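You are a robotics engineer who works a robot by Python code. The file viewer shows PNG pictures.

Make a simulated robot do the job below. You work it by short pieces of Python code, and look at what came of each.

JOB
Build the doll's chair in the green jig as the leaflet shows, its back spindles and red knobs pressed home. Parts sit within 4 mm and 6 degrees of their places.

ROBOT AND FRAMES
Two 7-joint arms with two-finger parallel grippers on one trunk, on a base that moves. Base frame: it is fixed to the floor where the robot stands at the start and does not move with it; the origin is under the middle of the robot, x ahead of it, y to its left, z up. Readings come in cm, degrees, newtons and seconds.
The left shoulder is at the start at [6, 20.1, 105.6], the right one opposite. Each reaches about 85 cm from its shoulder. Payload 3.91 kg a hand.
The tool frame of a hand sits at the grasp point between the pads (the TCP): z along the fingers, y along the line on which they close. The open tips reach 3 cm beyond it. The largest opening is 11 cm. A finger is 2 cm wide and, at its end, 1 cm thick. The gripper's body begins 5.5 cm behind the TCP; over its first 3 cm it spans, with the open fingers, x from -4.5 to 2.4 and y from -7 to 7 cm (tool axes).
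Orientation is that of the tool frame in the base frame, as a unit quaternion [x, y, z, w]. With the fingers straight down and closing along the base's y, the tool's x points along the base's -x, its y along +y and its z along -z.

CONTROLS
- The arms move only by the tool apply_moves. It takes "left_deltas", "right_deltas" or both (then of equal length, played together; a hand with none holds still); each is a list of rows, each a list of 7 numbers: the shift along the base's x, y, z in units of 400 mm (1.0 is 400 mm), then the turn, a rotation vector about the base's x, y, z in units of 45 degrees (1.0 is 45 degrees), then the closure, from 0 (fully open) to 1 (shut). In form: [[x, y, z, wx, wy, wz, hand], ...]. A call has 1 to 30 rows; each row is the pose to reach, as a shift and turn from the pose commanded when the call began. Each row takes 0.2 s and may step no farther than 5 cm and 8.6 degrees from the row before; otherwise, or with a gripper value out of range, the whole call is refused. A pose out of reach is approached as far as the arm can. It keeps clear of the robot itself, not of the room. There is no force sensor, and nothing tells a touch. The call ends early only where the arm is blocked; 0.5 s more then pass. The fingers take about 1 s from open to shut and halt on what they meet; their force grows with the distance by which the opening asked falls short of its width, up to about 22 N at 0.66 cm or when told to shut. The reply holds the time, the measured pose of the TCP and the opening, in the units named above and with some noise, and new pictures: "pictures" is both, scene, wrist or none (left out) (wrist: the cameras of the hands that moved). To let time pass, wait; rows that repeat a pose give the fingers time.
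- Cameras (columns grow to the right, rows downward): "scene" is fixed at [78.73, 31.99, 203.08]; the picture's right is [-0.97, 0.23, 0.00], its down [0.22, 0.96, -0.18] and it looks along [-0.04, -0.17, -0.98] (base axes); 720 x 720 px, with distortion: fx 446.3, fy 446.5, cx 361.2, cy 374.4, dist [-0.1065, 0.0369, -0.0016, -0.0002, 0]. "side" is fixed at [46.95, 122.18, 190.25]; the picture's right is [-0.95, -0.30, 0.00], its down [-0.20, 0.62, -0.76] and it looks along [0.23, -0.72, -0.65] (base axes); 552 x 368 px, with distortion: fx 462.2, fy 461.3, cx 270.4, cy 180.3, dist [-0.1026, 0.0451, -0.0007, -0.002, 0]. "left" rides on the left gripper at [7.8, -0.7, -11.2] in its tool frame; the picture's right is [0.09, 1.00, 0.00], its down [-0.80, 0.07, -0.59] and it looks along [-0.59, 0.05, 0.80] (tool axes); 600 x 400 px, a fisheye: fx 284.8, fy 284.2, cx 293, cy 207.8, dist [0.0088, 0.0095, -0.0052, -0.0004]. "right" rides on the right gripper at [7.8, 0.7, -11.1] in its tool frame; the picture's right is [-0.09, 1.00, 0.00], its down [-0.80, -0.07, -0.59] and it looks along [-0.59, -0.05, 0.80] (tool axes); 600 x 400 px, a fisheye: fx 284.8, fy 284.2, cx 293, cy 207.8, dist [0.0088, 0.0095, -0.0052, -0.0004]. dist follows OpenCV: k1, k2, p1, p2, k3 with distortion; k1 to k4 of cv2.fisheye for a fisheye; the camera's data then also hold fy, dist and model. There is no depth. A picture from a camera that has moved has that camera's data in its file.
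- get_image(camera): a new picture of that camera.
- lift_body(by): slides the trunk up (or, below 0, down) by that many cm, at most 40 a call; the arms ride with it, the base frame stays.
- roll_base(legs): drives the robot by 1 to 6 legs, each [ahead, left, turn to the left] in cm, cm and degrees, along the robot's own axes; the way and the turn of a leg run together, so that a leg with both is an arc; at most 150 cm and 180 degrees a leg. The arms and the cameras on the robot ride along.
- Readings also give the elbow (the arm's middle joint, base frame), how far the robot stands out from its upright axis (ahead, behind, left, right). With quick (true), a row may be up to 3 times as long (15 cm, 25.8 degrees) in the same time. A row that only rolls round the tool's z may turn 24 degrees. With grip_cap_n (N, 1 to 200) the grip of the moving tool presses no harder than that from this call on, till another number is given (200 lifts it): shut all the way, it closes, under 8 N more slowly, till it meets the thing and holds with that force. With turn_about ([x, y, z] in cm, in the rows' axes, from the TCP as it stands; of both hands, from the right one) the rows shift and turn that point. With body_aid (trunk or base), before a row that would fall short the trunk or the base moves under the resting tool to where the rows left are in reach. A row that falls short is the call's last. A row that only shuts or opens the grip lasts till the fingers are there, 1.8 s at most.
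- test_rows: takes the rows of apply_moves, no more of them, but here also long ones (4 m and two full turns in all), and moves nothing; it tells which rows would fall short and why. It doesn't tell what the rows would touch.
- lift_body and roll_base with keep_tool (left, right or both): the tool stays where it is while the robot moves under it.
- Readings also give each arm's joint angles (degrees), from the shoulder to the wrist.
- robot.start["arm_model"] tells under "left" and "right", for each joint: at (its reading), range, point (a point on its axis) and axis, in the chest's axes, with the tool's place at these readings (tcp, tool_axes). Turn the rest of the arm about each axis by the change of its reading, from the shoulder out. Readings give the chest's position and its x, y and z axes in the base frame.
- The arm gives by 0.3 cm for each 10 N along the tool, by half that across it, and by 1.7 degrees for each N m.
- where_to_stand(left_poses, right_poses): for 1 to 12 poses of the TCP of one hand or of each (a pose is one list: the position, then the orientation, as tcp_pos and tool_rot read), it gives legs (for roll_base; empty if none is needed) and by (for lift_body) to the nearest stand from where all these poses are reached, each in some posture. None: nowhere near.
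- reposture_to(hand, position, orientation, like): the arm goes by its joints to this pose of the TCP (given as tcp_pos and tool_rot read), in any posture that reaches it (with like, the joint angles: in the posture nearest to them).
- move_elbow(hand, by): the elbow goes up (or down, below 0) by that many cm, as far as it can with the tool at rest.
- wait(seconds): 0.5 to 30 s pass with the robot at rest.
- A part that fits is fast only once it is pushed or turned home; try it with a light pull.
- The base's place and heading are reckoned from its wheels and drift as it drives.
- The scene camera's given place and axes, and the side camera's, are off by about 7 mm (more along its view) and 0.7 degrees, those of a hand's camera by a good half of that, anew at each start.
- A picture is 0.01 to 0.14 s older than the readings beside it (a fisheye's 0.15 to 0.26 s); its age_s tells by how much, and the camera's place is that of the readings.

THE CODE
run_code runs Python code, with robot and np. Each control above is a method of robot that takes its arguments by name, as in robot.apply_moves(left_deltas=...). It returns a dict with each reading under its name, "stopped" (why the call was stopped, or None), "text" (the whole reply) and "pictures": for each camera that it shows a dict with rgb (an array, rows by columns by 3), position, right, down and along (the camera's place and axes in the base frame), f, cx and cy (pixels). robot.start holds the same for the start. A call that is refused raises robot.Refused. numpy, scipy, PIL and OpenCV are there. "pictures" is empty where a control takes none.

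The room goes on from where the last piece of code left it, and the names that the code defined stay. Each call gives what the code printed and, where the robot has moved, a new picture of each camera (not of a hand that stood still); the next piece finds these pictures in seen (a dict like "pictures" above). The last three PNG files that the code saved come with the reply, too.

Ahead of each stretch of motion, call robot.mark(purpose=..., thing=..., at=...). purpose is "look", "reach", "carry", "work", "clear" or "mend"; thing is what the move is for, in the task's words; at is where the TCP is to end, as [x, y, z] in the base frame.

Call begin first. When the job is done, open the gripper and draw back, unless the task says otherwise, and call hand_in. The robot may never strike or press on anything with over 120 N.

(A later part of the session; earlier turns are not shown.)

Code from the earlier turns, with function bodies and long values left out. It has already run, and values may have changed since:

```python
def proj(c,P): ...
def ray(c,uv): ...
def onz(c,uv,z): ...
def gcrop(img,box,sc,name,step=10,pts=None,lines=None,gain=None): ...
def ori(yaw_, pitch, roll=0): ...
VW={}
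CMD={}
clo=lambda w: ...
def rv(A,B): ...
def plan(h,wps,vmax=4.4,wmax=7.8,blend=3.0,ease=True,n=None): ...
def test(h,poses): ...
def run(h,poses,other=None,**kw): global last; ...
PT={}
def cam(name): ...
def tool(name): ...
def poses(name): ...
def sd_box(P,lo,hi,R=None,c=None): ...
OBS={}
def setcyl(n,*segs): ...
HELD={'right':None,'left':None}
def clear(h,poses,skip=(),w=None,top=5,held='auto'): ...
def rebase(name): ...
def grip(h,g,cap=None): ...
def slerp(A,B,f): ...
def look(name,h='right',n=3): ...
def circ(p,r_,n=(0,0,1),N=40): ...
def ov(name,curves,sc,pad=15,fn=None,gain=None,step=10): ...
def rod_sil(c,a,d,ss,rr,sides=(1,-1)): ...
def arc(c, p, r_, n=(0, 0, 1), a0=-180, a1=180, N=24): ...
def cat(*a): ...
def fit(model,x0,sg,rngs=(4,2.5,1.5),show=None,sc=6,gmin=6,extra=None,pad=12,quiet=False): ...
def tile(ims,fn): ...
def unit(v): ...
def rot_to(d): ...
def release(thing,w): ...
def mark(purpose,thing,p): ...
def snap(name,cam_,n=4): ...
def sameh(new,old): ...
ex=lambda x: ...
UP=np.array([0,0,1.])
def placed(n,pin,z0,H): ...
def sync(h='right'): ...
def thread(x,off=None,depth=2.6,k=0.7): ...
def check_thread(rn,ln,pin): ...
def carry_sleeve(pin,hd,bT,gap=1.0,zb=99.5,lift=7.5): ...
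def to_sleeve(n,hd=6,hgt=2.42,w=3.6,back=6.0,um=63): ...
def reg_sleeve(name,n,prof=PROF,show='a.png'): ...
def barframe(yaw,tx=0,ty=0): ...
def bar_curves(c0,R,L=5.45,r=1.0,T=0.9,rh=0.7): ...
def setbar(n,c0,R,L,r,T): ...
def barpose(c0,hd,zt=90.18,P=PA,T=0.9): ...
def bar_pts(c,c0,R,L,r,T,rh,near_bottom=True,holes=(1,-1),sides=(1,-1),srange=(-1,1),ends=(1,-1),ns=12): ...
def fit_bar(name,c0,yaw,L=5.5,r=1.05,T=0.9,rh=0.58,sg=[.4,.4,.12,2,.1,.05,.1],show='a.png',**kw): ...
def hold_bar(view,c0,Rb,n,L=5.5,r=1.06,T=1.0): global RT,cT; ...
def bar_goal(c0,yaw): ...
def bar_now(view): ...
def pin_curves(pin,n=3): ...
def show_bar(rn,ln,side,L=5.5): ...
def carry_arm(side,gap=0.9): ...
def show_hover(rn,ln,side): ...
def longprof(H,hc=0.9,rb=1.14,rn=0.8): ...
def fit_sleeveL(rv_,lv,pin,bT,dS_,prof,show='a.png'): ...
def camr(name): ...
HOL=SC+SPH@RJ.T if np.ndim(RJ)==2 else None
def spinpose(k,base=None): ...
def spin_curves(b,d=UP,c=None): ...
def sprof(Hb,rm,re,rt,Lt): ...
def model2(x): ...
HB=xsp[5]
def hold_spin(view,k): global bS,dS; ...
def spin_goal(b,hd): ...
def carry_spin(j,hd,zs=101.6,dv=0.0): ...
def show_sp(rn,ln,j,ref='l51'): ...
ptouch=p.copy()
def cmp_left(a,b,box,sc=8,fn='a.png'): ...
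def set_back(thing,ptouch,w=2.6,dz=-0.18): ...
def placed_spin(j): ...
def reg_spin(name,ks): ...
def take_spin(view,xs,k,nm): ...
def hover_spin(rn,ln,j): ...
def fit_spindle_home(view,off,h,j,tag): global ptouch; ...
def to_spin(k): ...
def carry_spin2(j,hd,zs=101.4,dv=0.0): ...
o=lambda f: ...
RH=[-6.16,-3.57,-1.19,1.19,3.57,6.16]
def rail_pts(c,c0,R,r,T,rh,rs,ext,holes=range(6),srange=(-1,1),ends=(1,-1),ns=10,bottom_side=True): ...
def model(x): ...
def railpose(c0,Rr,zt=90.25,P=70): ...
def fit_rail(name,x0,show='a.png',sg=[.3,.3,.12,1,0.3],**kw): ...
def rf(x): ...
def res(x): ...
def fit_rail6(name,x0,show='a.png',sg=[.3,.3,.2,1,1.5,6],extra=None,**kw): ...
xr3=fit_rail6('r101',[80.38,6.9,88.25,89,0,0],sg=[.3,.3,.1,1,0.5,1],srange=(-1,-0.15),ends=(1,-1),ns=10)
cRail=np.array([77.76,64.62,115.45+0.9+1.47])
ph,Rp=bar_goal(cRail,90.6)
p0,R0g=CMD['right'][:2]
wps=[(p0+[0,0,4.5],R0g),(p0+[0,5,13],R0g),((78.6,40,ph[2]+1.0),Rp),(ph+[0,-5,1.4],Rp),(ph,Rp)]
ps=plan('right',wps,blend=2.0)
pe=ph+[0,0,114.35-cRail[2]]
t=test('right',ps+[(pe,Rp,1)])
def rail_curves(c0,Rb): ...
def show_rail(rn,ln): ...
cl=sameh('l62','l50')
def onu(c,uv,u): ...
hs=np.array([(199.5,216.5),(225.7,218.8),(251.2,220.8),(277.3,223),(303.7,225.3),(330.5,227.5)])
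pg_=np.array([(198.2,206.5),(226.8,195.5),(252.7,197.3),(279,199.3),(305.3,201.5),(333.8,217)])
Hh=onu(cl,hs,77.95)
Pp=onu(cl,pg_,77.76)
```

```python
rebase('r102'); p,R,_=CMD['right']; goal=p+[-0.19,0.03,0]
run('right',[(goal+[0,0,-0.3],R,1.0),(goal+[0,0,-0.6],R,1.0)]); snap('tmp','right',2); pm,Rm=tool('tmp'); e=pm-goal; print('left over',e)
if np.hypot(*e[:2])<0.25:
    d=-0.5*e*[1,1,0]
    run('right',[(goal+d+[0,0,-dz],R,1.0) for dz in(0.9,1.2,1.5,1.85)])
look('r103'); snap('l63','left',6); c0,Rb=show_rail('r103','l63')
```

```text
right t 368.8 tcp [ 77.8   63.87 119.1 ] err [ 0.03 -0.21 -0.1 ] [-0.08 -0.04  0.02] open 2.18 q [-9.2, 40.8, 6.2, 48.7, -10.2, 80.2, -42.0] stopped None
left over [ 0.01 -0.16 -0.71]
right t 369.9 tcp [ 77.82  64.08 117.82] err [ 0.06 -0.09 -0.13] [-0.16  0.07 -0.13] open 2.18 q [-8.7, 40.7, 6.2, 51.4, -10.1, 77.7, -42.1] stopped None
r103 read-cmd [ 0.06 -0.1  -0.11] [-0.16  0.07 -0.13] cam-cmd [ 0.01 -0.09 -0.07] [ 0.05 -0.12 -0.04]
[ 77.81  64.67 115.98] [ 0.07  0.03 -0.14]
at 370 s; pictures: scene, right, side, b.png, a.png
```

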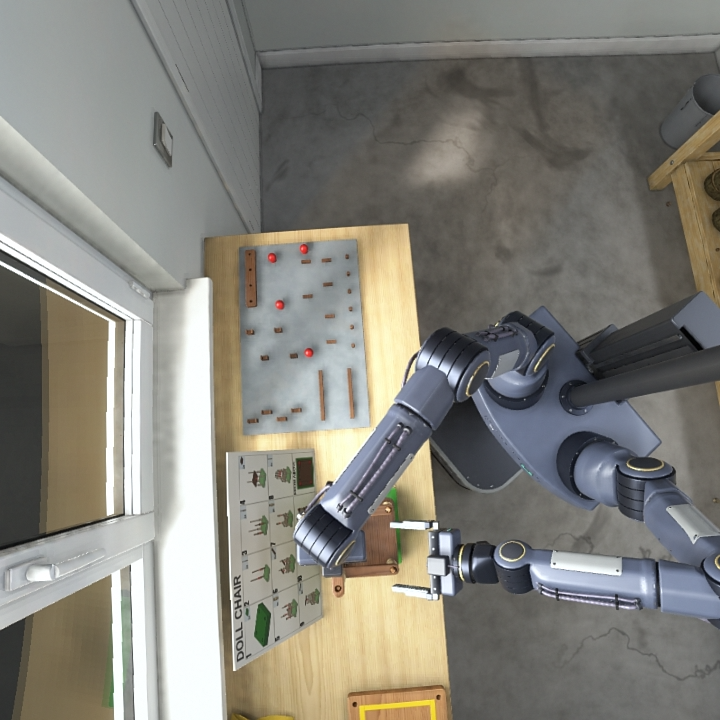

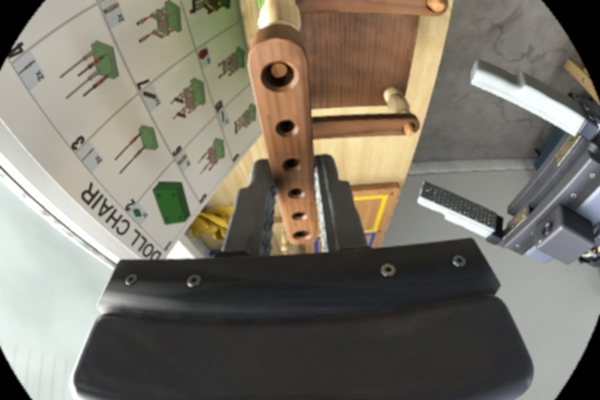

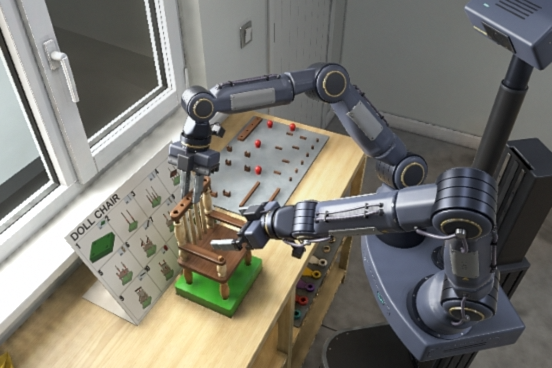

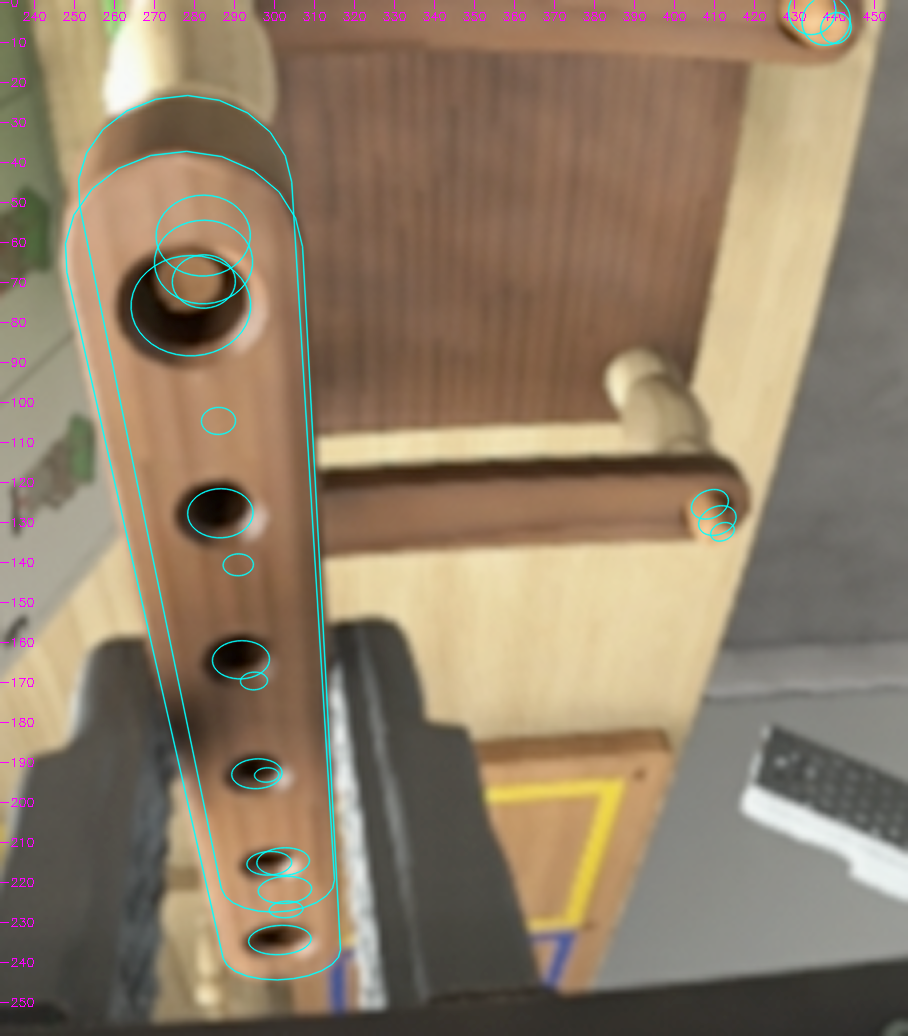

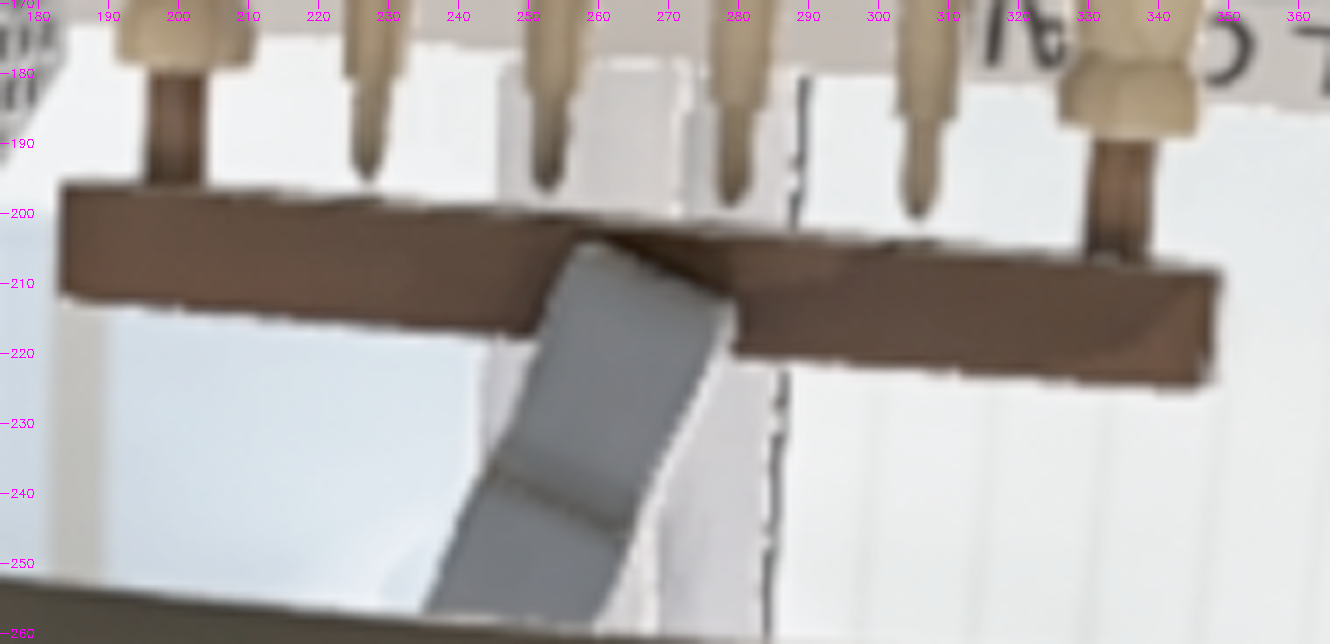

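```python
p,R,_=CMD['right']
run('right',[(p+[0,0,-dz],R,1.0) for dz in(0.25,0.55,0.9,1.3,1.65)]); look('r104'); snap('l64','left',6); c0,Rb=show_rail('r104','l64')
```

```text
right t 371.7 tcp [ 77.61  63.99 116.23] err [-0.16 -0.17 -0.07] [ 0.01 -0.11  0.01] open 2.18 q [-8.1, 40.6, 6.1, 54.2, -10.1, 74.9, -42.2] stopped None
r104 read-cmd [-0.16 -0.17 -0.08] [ 0.01 -0.11  0.01] cam-cmd [-0.1   0.06  0.02] [ 0.06 -0.1  -0.18]
[ 77.65  64.71 114.39] [ 0.16 -0.05 -0.15]
at 372 s; pictures: scene, right, side, b.png, a.png
```

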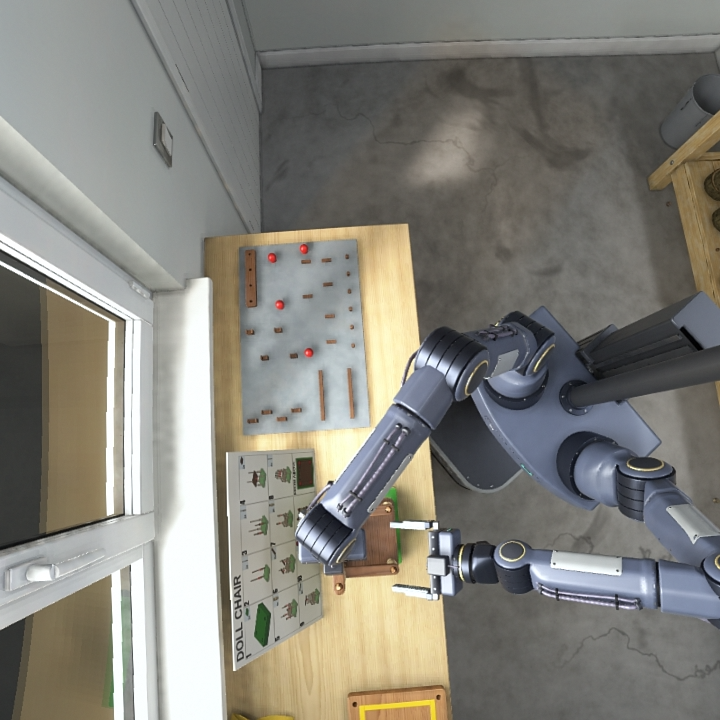

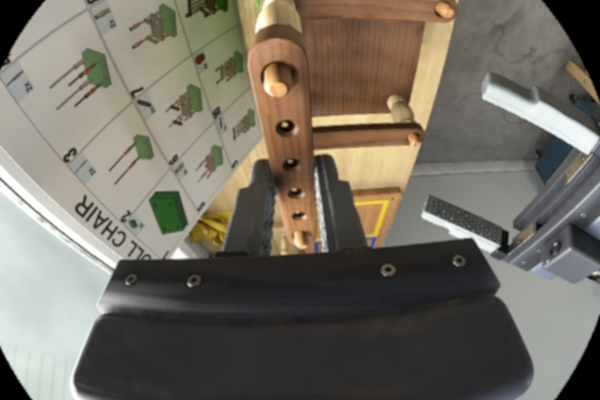

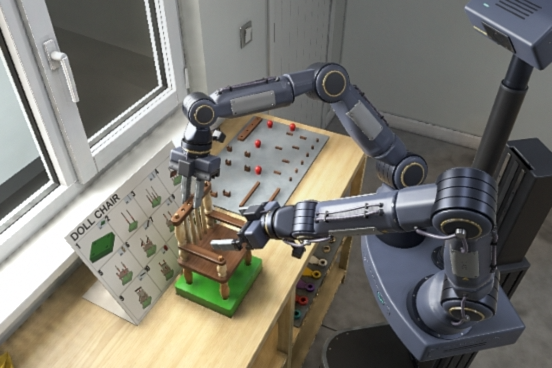

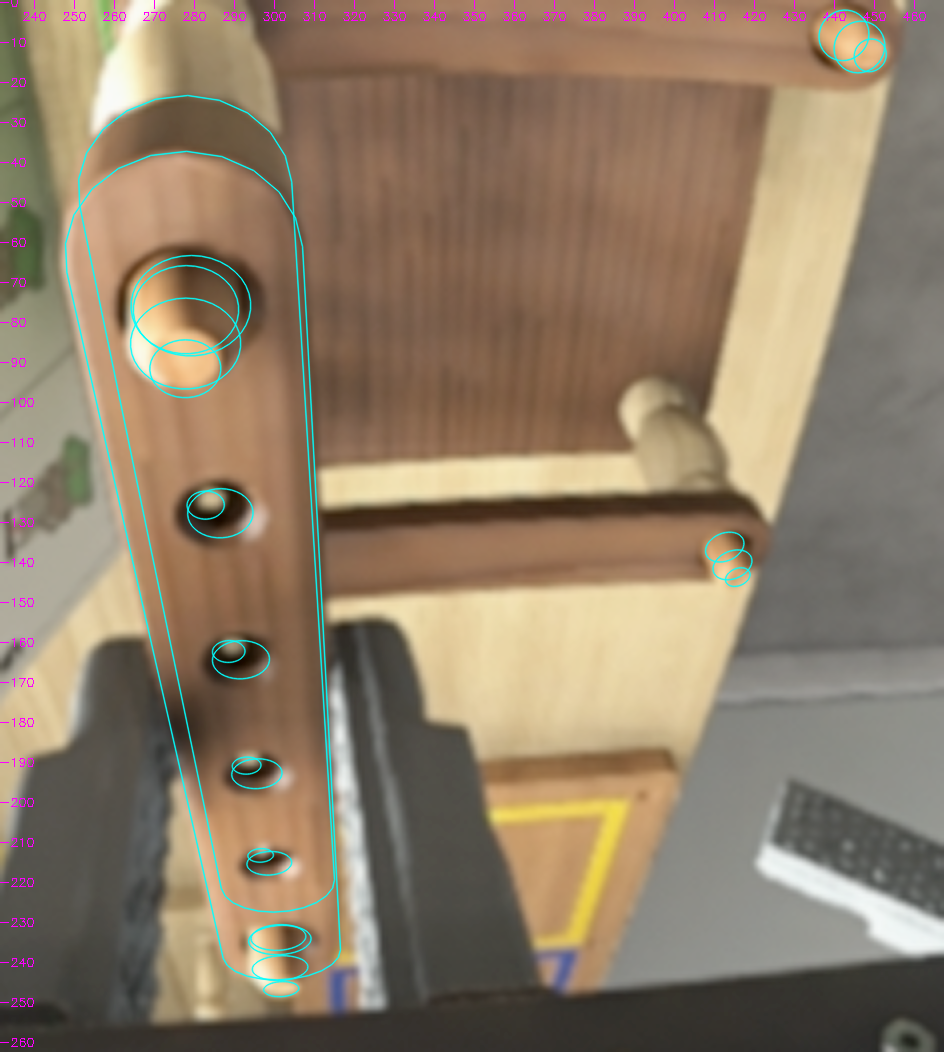

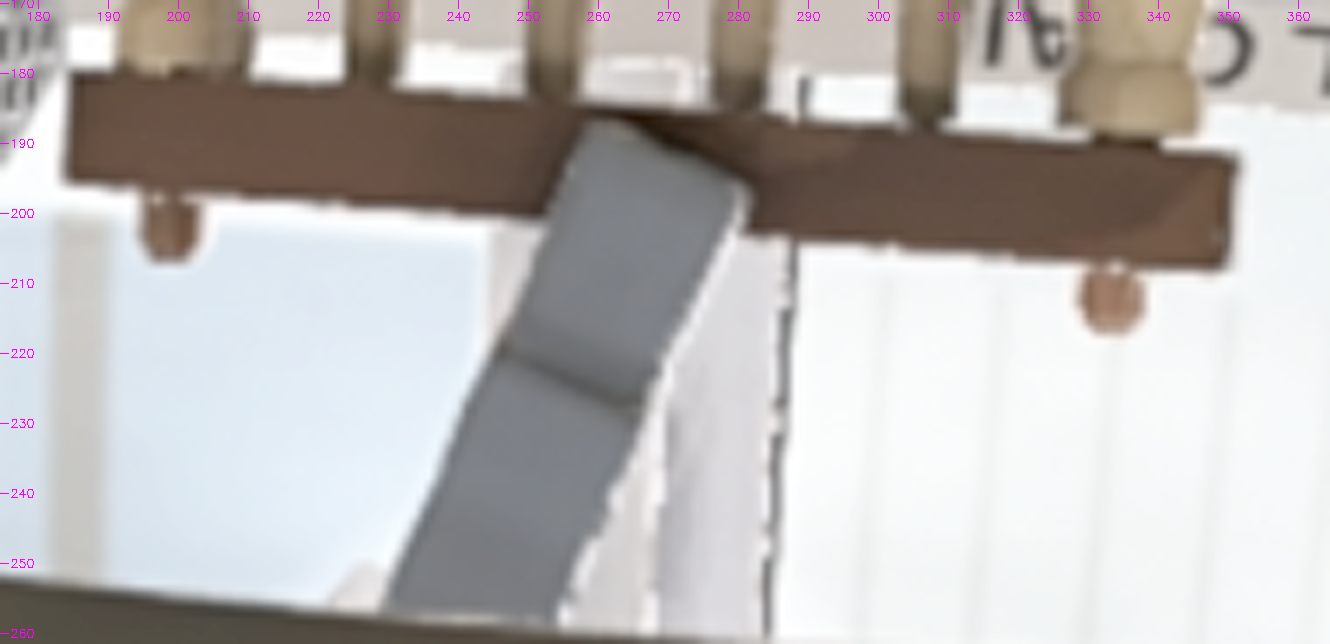

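```python
p,R,_=CMD['right']
run('right',[(p+[0.05,0,-0.28],R,1.0)]); release('top rail',3.6); look('r105'); snap('l65','left',6)
setbar('rail',[77.75,64.63,114.33],barframe(90.6),6.7,1.06,1.5)
gcrop(VW['l65']['rgb'],(175,165,365,230),7,'b.png',gain=0.7)
def knob_pts(c,b,d,rb,hb,rs,hs=0.7,arcs=(0,360),stem=True,N=20):
    C=b+hb*d; w=c['position']-C; D=np.linalg.norm(w); w/=D; e1=d-(d@w)*w; e1/=np.linalg.norm(e1); e2=np.cross(w,e1); k=rb/D
    t=np.radians(np.linspace(-125,125,N)); out=[(C+rb*(k*w+np.sqrt(1-k*k)*(np.cos(t)[:,None]*e1+np.sin(t)[:,None]*e2)),-np.sin(t)[:,None]*e1+np.cos(t)[:,None]*e2)]
    if stem: out+=[rod_sil(c,b,d,np.linspace(0.1,hs*0.6,2),rs),arc(c,b,rs,d,-65,65,7)]
    return cat(*out)
KN={k:PT[k][:2]-[0.15,0.35] for k in('k1','k2','k3','k4')}; print(KN)
KV=[('r57','k4'),('r56','k4'),('r69','k4'),('r99','k3'),('r56','k3'),('r63','k1'),('r69','k1'),('r63','k2'),('r69','k2')]
def model(x):
    K=dict(k1=x[4:6],k2=x[6:8],k3=x[8:10],k4=x[10:12])
    return [(camr(v),knob_pts(camr(v),np.r_[K[k],x[3]],UP,*x[:3])) for v,k in KV]
xk=fit(model,[1.15,1.9,0.75,86.8,*KN['k1'],*KN['k2'],*KN['k3'],*KN['k4']],[.1,.3,.1,.05]+[.4]*8,show='a.png',sc=3,rngs=(7,5,3,2,1.5),pad=6)
```

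```text
right t 372.9 tcp [ 77.76  64.06 116.23] err [-0.06 -0.11  0.21] [-0.06 -0.19 -0.01] open 2.18 q [-8.1, 40.7, 6.1, 54.2, -10.1, 74.7, -42.3] stopped None
right t 373.6 tcp [ 77.74  64.   115.9 ] err [-0.08 -0.16 -0.12] [ 0.01 -0.11  0.01] open 3.59 q [-7.9, 40.6, 6.1, 54.8, -10.1, 74.3, -42.3] stopped None
r105 read-cmd [-0.07 -0.12 -0.07] [ 0.01 -0.11  0.01] cam-cmd [-0.19 -0.04 -0.01] [ 0.07 -0.09 -0.07]
{'k1': array([92.52, -7.39]), 'k2': array([83.79, -9.33]), 'k3': array([90.77,  6.17]), 'k4': array([83.57, 19.64])}
fit [ 1.13  1.73  0.87 86.93 92.36 -7.13 83.74 -9.11 90.68  6.28 83.47 19.71] sd [0.01 0.02 0.01 0.01 0.03 0.03 0.01 0.02 0.01 0.01 0.01 0.01] [(31, 0.4), (31, 0.21), (31, 0.63), (31, 0.28), (31, 0.35), (31, 0.14), (31, 0.49), (28, 0.34), (31, 0.44)]
at 374 s; pictures: scene, right, side, b.png, a.png
```

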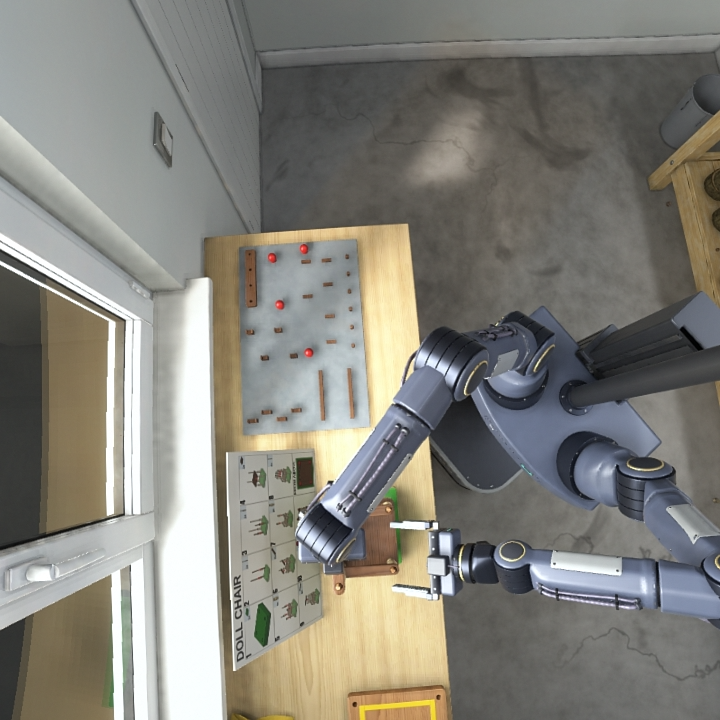

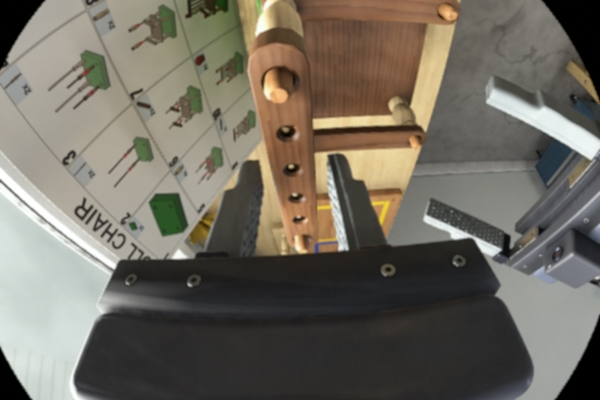

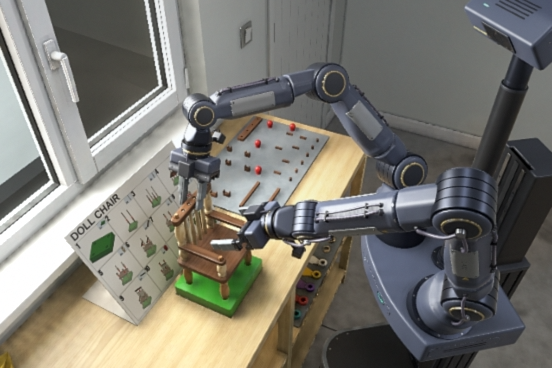

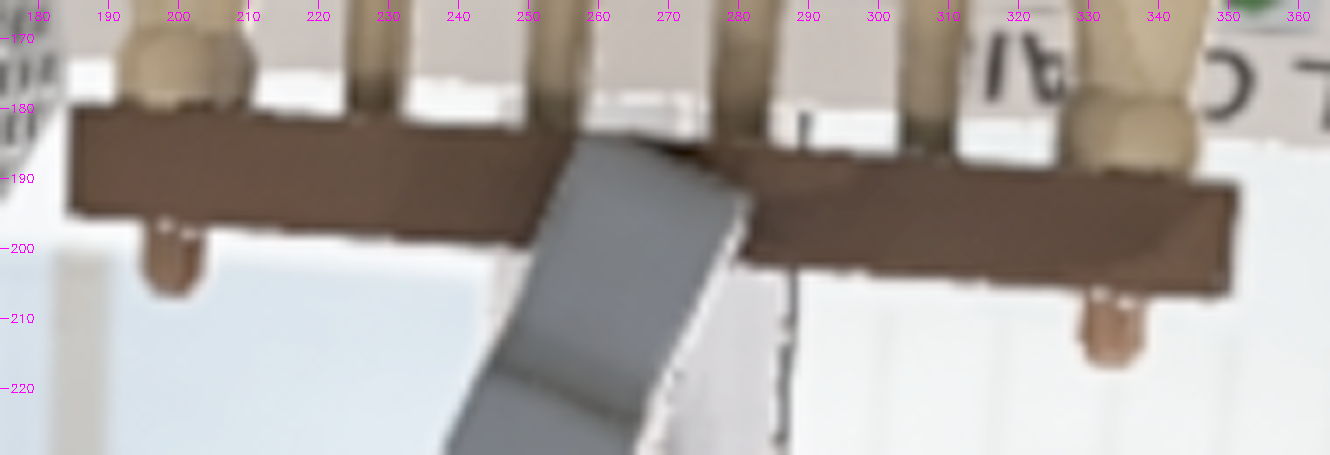

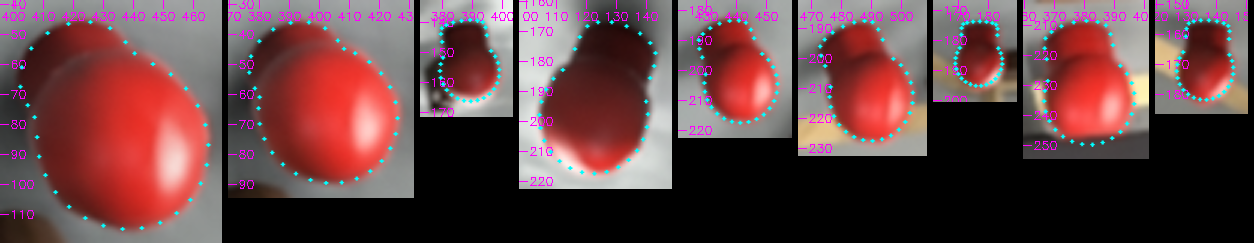

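```python
KN=dict(k1=xk[4:6],k2=xk[6:8],k3=xk[8:10],k4=xk[10:12]); KD=tuple(xk[:3]); ZK=xk[3]; PK=56; SK=0.9
for k in KN: setcyl(k,(np.r_[KN[k],86.8],np.r_[KN[k],89.8],1.13))
cs=cam('S19'); CR=[onz(cs,uv,88.0)[0] for uv in((293,356),(264,358),(278,330),(250,332))]; print(np.round(CR,1))
setcyl('cradles',*[(np.r_[q[:2],86.7],np.r_[q[:2],89.0],1.2) for q in CR])
OBS['sups']=lambda P:np.min([sd_box(P,(82.0,v-.4,86.7),(84.7,v+.4,87.55)) for v in(4.1,-5.6)]+[sd_box(P,(76.5,v-.4,86.7),(79.2,v+.4,87.55)) for v in(1.1,9.9,16.7,-5.7)],0)
KH=dict(k4=15,k3=5,k2=-12,k1=-8)
def knobpose(k,b=None):
    R=ori(KH[k],PK,180); b=np.r_[KN[k],ZK] if b is None else b; return b+[0,0,KD[1]]-(3-SK)*R[:,2],R
def to_knob(k,mid=(79,38,113),lift=5.0,side=(0,-5,1.0)):
    p0,R0_,g=CMD['right']; pg,Rg=knobpose(k); ph=pg-2.6*Rg[:,2]+[0,0,1.8]; p1=p0-2*R0_[:,2]+[0,0,lift-2*-R0_[2,2]]
    wps=[(p1,R0_),(p1+side,slerp(R0_,Rg,0.05)),(mid,slerp(R0_,Rg,0.45)),(ph+[-1.5,2,4],slerp(R0_,Rg,0.96)),(ph,Rg,clo(3.6))]
    ps=plan('right',wps,blend=2.0); clear('right',ps+[(pg,Rg,clo(3.6))],w=3.6,top=8,held=None); t=test('right',ps+[(pg,Rg,clo(3.6))]); print(t); return ps,pg,t
def reg_knob(name,k):
    c=cam(name)
    return fit(lambda x:[(c,knob_pts(c,x[:3],UP,*KD))],[*KN[k],ZK],[.3,.3,.08],show='a.png',sc=8,rngs=(7,5,3,2,1.5))
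sync(); ps,pg,t=to_knob('k4')
if 'every row' in t:
    mark('reach','red knob',pg); run('right',ps); look('r106'); xq=reg_knob('r106','k4')
```

```text
[[87.8 20.7 88. ]
 [95.4 20.7 88. ]
 [91.5 13.4 88. ]
 [99.  13.5 88. ]]
sync [-0.13 -0.08 -0.04] [ 0.04 -0.1  -0.03]
clear: [(('finger', 'mat'), np.float64(0.59), 15), (('finger', 'rail'), np.float64(0.66), 0), (('finger', 'k4'), np.float64(0.67), 15), (('finger', 'bench'), np.float64(1.35), 15), (('finger', 'ps2'), np.float64(1.43), 0), (('finger', 'ps1'), np.float64(1.43), 0), (('finger', 'cradles'), np.float64(2.3), 15), (('finger', 'ps3'), np.float64(2.61), 0)] rows 16
every row is in reach
right t 378.2 tcp [81.1  18.84 94.5 ] err [ 0.17 -0.19  0.14] [0.17 0.4  0.2 ] open 3.59 q [58.5, 19.1, 11.3, 114.7, 34.9, 2.9, -68.9] stopped None
r106 read-cmd [ 0.16 -0.2   0.15] [0.17 0.4  0.2 ] cam-cmd [ 0.03 -0.05  0.22] [0.22 0.07 0.11]
fit [83.59 19.79 87.05] sd [0.09 0.03 0.08] [(31, 0.35)]
at 379 s; pictures: scene, right, side, a.png
```

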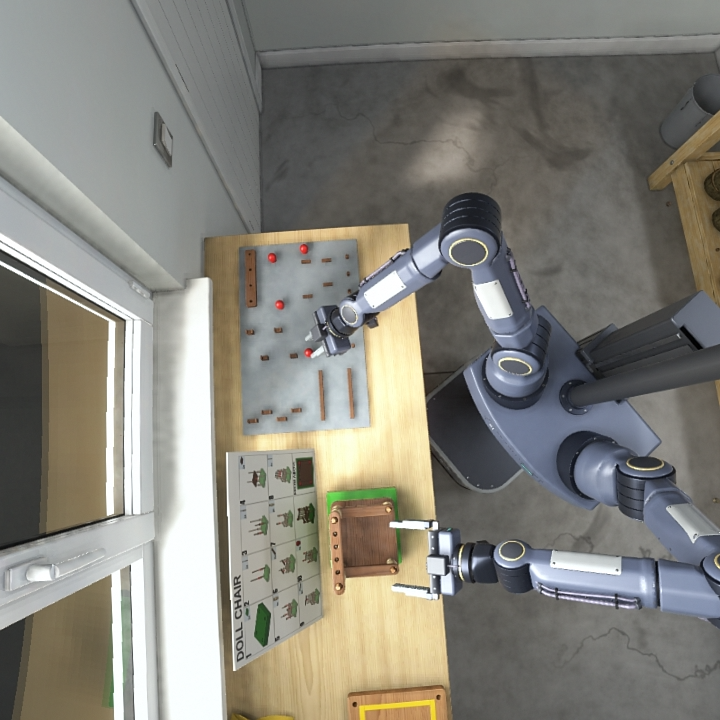

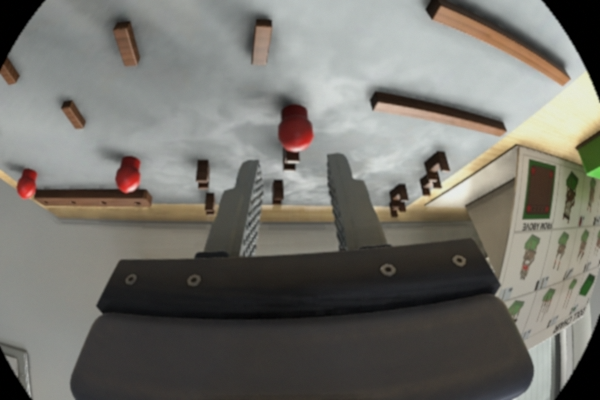

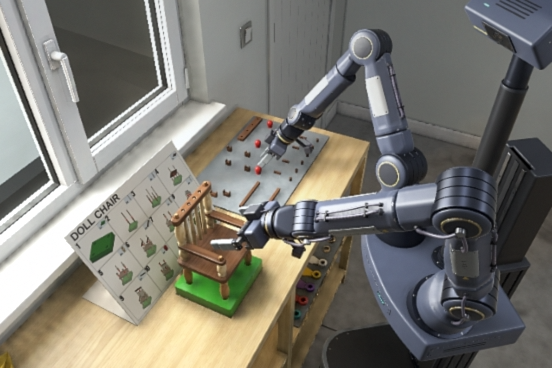

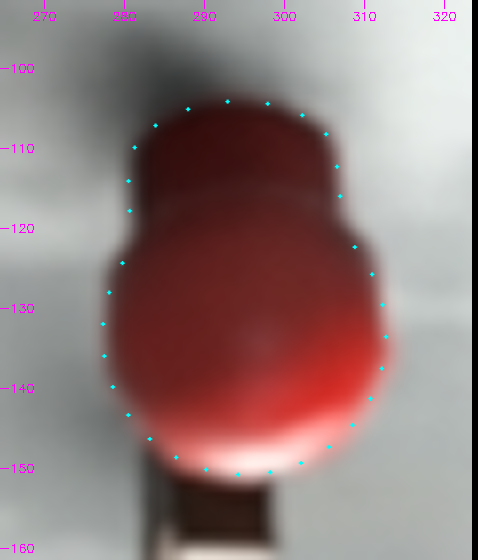

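```python
def take_knob(view,xq,k,nm):
    global kT,kD
    c=cam(view); C=xq+[0,0,KD[1]]; w=unit(C-c['position']); C=C+w*(88.68-C[2])/w[2]*0.8
    rebase(view); pg,Rg=knobpose(k,C-[0,0,KD[1]])
    ps=plan('right',[(pg-0.9*Rg[:,2]+[0,0,0.4],Rg),(pg,Rg)],vmax=2.2,blend=1); clear('right',ps,w=3.6,top=4,held=None)
    mark('reach','red knob',pg); run('right',ps); grip('right',1.0); snap(nm,'right'); poses(nm); rebase(nm)
    p,R=tool(nm); kT=R.T@(C-p); kT[1]=0; kD=R.T@UP; OBS.pop(k,None); HELD['right']=(np.array([kT,kT-0.9*kD]),1.0); print('ball in tool',kT)
def knob_goal(b,hd):
    R=ori(hd,PK,180); R=rot_to(R@kD)@R; return np.array(b)+[0,0,KD[1]+0.1]-R@kT,R
def carry_knob(pin,hd,mid,gap=0.9,pre=(0,-4,2.0)):
    ph,Rp=knob_goal(PT['p'+pin]+[0,0,gap],hd); p0,R0g=CMD['right'][:2]
    wps=[(p0+[0,0,4],R0g),(p0+[-1.5,4,12],slerp(R0g,Rp,0.15)),(mid,slerp(R0g,Rp,0.75)),(ph+pre,Rp),(ph,Rp)]
    ps=plan('right',wps,blend=2.0); clear('right',ps[1:],w=2.2,top=6); pe=ph-[0,0,gap+1.05]; t=test('right',ps+[(pe-[0,0,1],Rp,1)]); print(t)
    sv=list(CMD['right']); CMD['right']=list(ps[-1]); clear('right',plan('right',[(pe,Rp)]),w=2.2,top=5,held=None); CMD['right']=sv
    return ps,pe,t
take_knob('r106',xq,'k4','r107')
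PT['pBL']=np.array([77.68,70.78,115.44]); PT['pBR']=np.array([77.8,58.48,115.44])
ps,pe,t=carry_knob('BL',80,(78,47,121.5))
gcrop(VW['r107']['rgb'],(255,120,335,230),7,'a.png',gain=0.7);
```

```text
clear: [(('finger', 'k4'), np.float64(0.63), 3), (('finger', 'mat'), np.float64(0.64), 3), (('finger', 'bench'), np.float64(1.4), 3), (('finger', 'cradles'), np.float64(2.06), 3)] rows 4
right t 379.9 tcp [82.54 19.59 90.42] err [-0.03  0.08 -0.02] [-0.3  -0.18  0.14] open 3.59 q [62.6, 27.8, 17.5, 112.2, 33.0, -4.2, -69.8] stopped None
right t 380.9 tcp [82.51 19.58 90.4 ] err [-0.06  0.06 -0.04] [-0.34  0.04  0.15] open 2.15 q [62.6, 27.8, 17.4, 112.2, 33.1, -4.1, -69.8] stopped None
r107 read-cmd [-0.06  0.06 -0.04] [-0.34  0.04  0.15] cam-cmd [-0.09  0.3  -0.03] [-0.36 -0.18  0.1 ]
ball in tool [-0.04  0.    2.08]
clear: [(('held', 'legjBL'), np.float64(0.98), 15), (('finger', 'legjBL'), np.float64(1.63), 15), (('held', 'rail'), np.float64(1.94), 15), (('finger', 'rail'), np.float64(2.49), 15), (('held', 'cradles'), np.float64(2.63), 0), (('held', 'ps3'), np.float64(2.66), 15)] rows 16
every row is in reach
clear: [(('finger', 'legjBL'), np.float64(0.48), 1), (('finger', 'rail'), np.float64(0.55), 1), (('finger', 'ps3'), np.float64(1.93), 1), (('finger', 'lBL'), np.float64(2.02), 1), (('finger', 'ps2'), np.float64(3.79), 1)] rows 2
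at 381 s; pictures: scene, right, side, a.png
```

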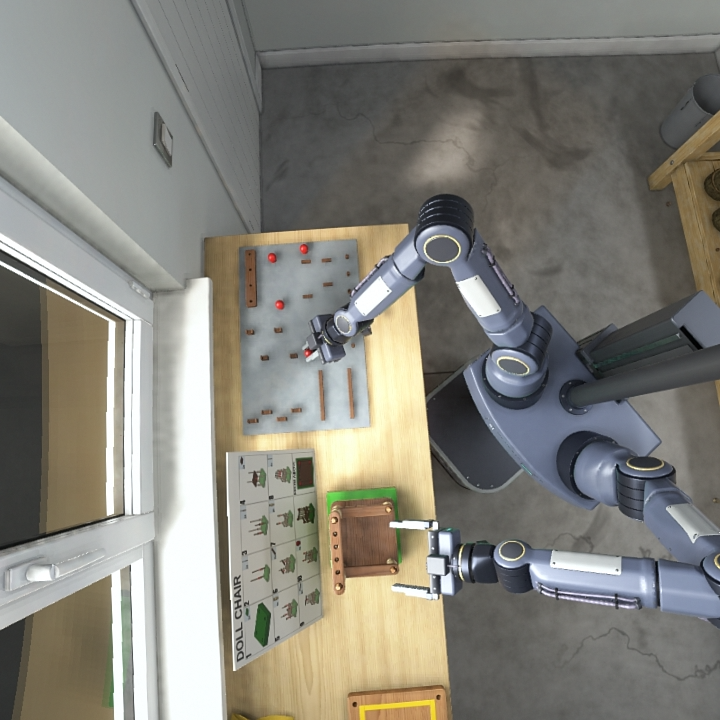

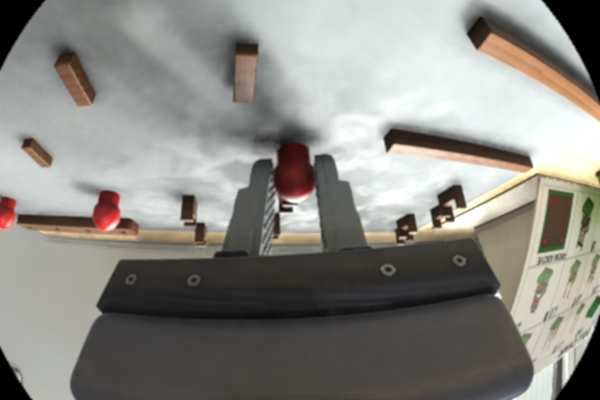

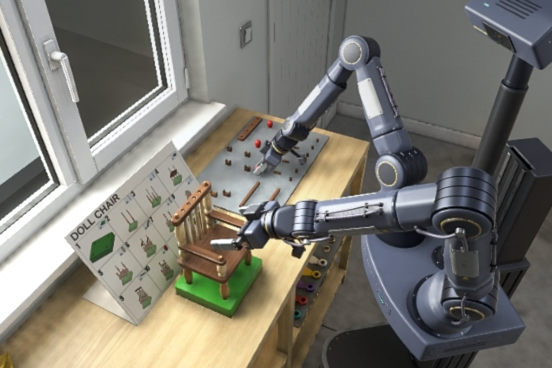

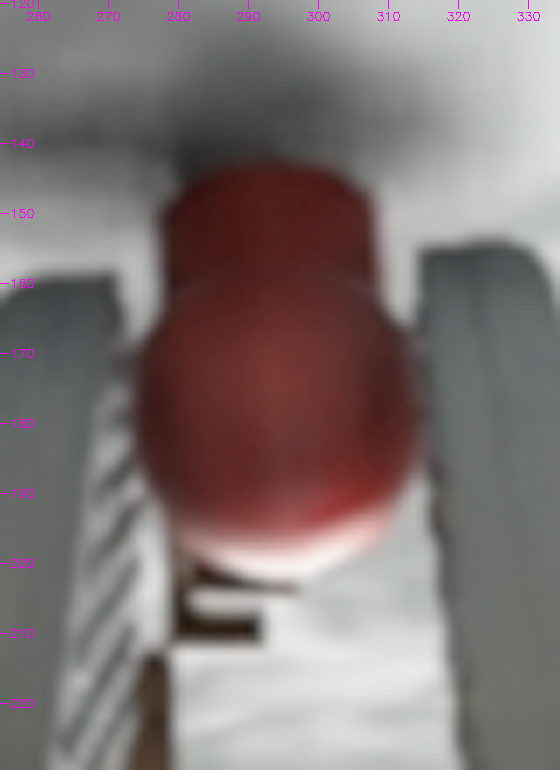

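```python
def hover_knob(rn,ln,pin,lref='l50'):
    look(rn); snap(ln,'left',6); p,R=tool(rn); C=p+R@kT; d=R@kD; b=C-(KD[1]+0.1)*d; P=PT['p'+pin]; print('base - pin',b-P,'tilt',np.degrees(d[:2]))
    cr=cam(rn); cl=sameh(ln,lref); ur=proj(cr,np.array([P,b,C])); ul=proj(cl,np.array([P,b,C])); print('right pin/base/ball',ur.round(1).tolist(),'left',ul.round(1).tolist())
    tile([gcrop(cr['rgb'],(262,108,324,206),8,None,gain=0.7),gcrop(cl['rgb'],(ul[0,0]-26,ul[0,1]-16,ul[0,0]+24,ul[0,1]+46),13,None,gain=0.7)],'a.png')
mark('carry','red knob',pe); run('right',ps); hover_knob('r108','l66','BL')
```

```text
right t 385.3 tcp [ 77.49  69.59 119.92] err [ 0.03 -0.02  0.04] [0.04 0.22 0.  ] open 2.15 q [-13.8, 39.4, 0.7, 55.2, -1.8, 61.1, -34.0] stopped None
r108 read-cmd [ 0.05 -0.06  0.06] [0.04 0.22 0.  ] cam-cmd [0.08 0.01 0.01] [ 0.16  0.11 -0.02]
base - pin [ 0.05 -0.02  0.94] tilt [ 0.17 -0.1 ]
right pin/base/ball [[293.1, 137.1], [292.9, 151.0], [294.4, 180.6]] left [[335.9, 217.2], [334.6, 227.2], [332.7, 246.7]]
at 386 s; pictures: scene, right, side, a.png
```

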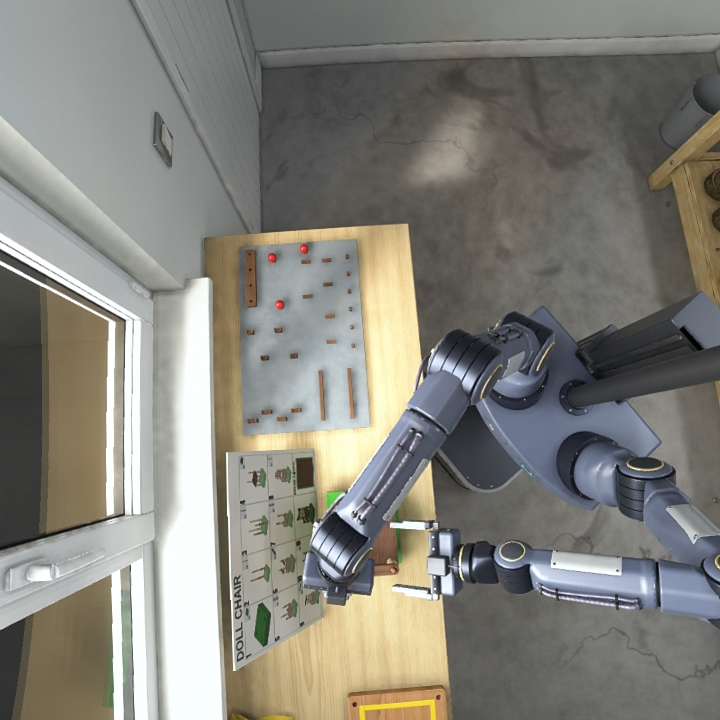

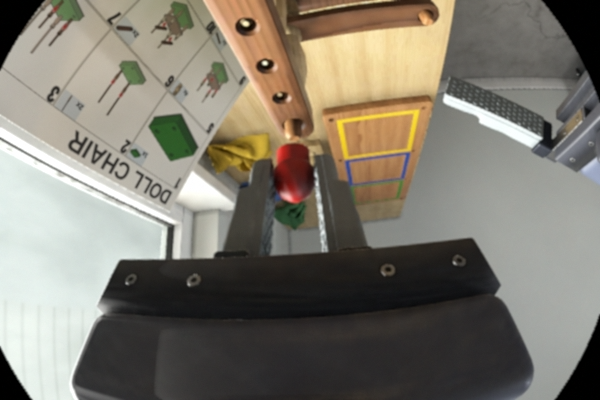

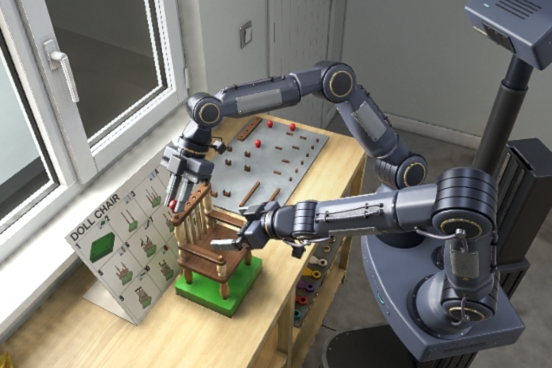

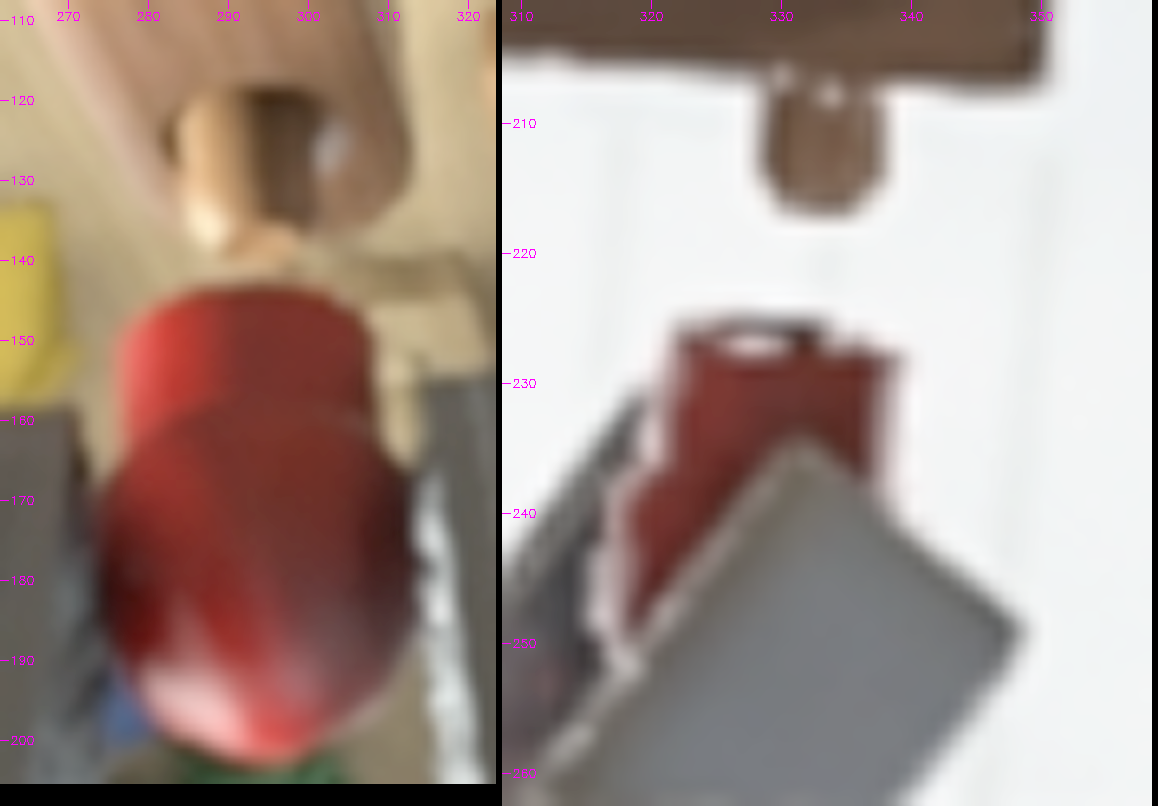

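```python
rebase('r108'); p,R,_=CMD['right']; d_=np.array([-0.05,0.17,0])
run('right',[(p+d_+[0,0,-dz],R,1.0) for dz in(0.3,0.7,1.05,1.45,1.85)]); look('r109'); snap('l67','left',6)
def show_knob(rn,ln,pin,lref='l50'):
    ul=proj(sameh(ln,lref),PT['p'+pin][None])[0]
    tile([gcrop(VW[rn]['rgb'],(262,108,324,206),8,None,gain=0.7),gcrop(VW[ln]['rgb'],(ul[0]-26,ul[1]-32,ul[0]+24,ul[1]+30),13,None,gain=0.7)],'a.png')
show_knob('r109','l67','BL')
```

```text
right t 387.1 tcp [ 77.55  69.59 118.21] err [ 0.08 -0.16  0.15] [ 0.17 -0.22  0.11] open 2.15 q [-13.1, 39.6, 0.8, 58.1, -1.7, 57.8, -34.7] stopped None
r109 read-cmd [ 0.09 -0.15  0.15] [ 0.02 -0.22  0.1 ] cam-cmd [0.02 0.1  0.12] [ 0.35 -0.34  0.02]
at 388 s; pictures: scene, right, side, a.png
```

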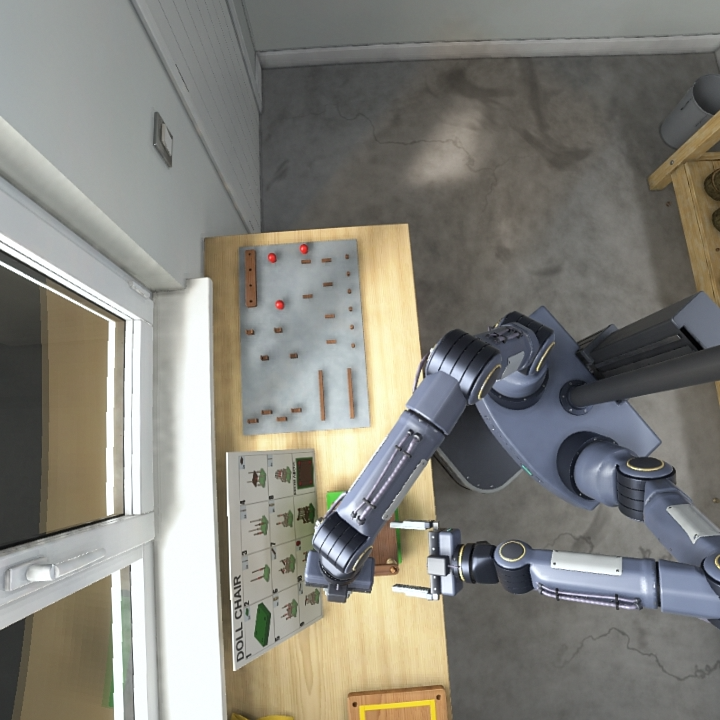

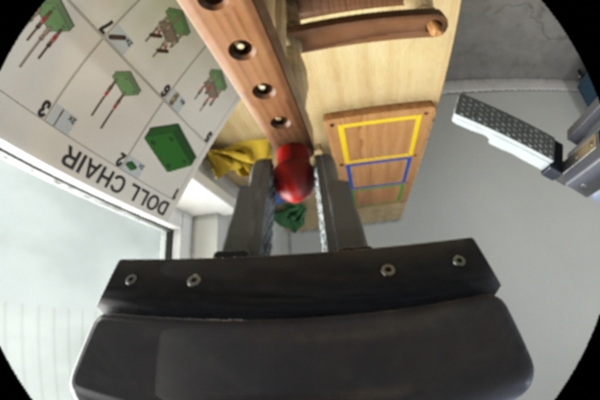

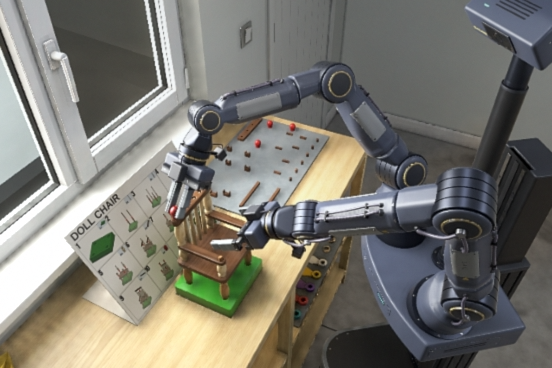

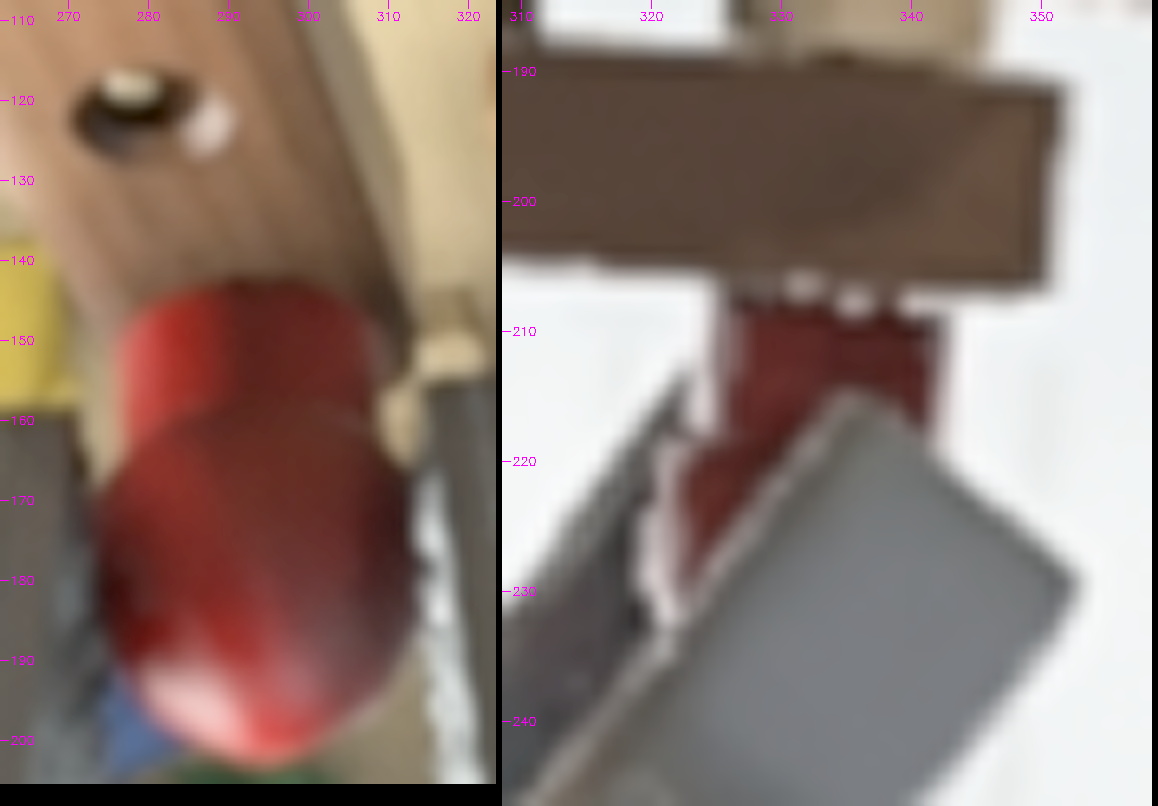

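```python
def press_knob(tag,pin,over=1.0,pull=0.3,lref='l50'):
    global ptouch
    p,R,_=CMD['right']; ptouch=p.copy(); mark('work','red knob',p-[0,0,0.2])
    run('right',[(p+[0,0,-dz],R,1.0) for dz in(0.35*over,0.7*over,over,over)]); look('r'+tag+'a'); snap('l'+tag+'a','left',6)
    run('right',[(p+[0,0,dz],R,1.0) for dz in(-0.35,0.05,pull)]); look('r'+tag+'b'); snap('l'+tag+'b','left',6)
    ul=proj(sameh('l'+tag+'a',lref),PT['p'+pin][None])[0]; cmp_left('l'+tag+'a','l'+tag+'b',(ul[0]-28,ul[1]-42,ul[0]+24,ul[1]+26),11)
press_knob('110','BL')
```

```text
right t 388.5 tcp [ 77.36  69.58 117.71] err [-0.11 -0.16  0.65] [ 0.71 -0.47 -0.23] open 2.16 q [-12.6, 39.2, 1.1, 59.9, -1.4, 55.9, -35.1] stopped None
r110a read-cmd [-0.12 -0.16  0.65] [ 0.71 -0.47 -0.23] cam-cmd [-0.23 -0.03  0.48] [ 0.92 -0.45 -0.02]
right t 389.9 tcp [ 77.53  69.84 118.24] err [ 0.06  0.09 -0.12] [-0.24  0.03  0.09] open 2.15 q [-13.3, 39.8, 0.8, 57.5, -1.9, 58.5, -34.3] stopped None
r110b read-cmd [ 0.07  0.1  -0.12] [-0.06  0.06  0.01] cam-cmd [-0.02  0.15 -0.1 ] [-0.05 -0.06 -0.06]
at 390 s; pictures: scene, side, a.png
```

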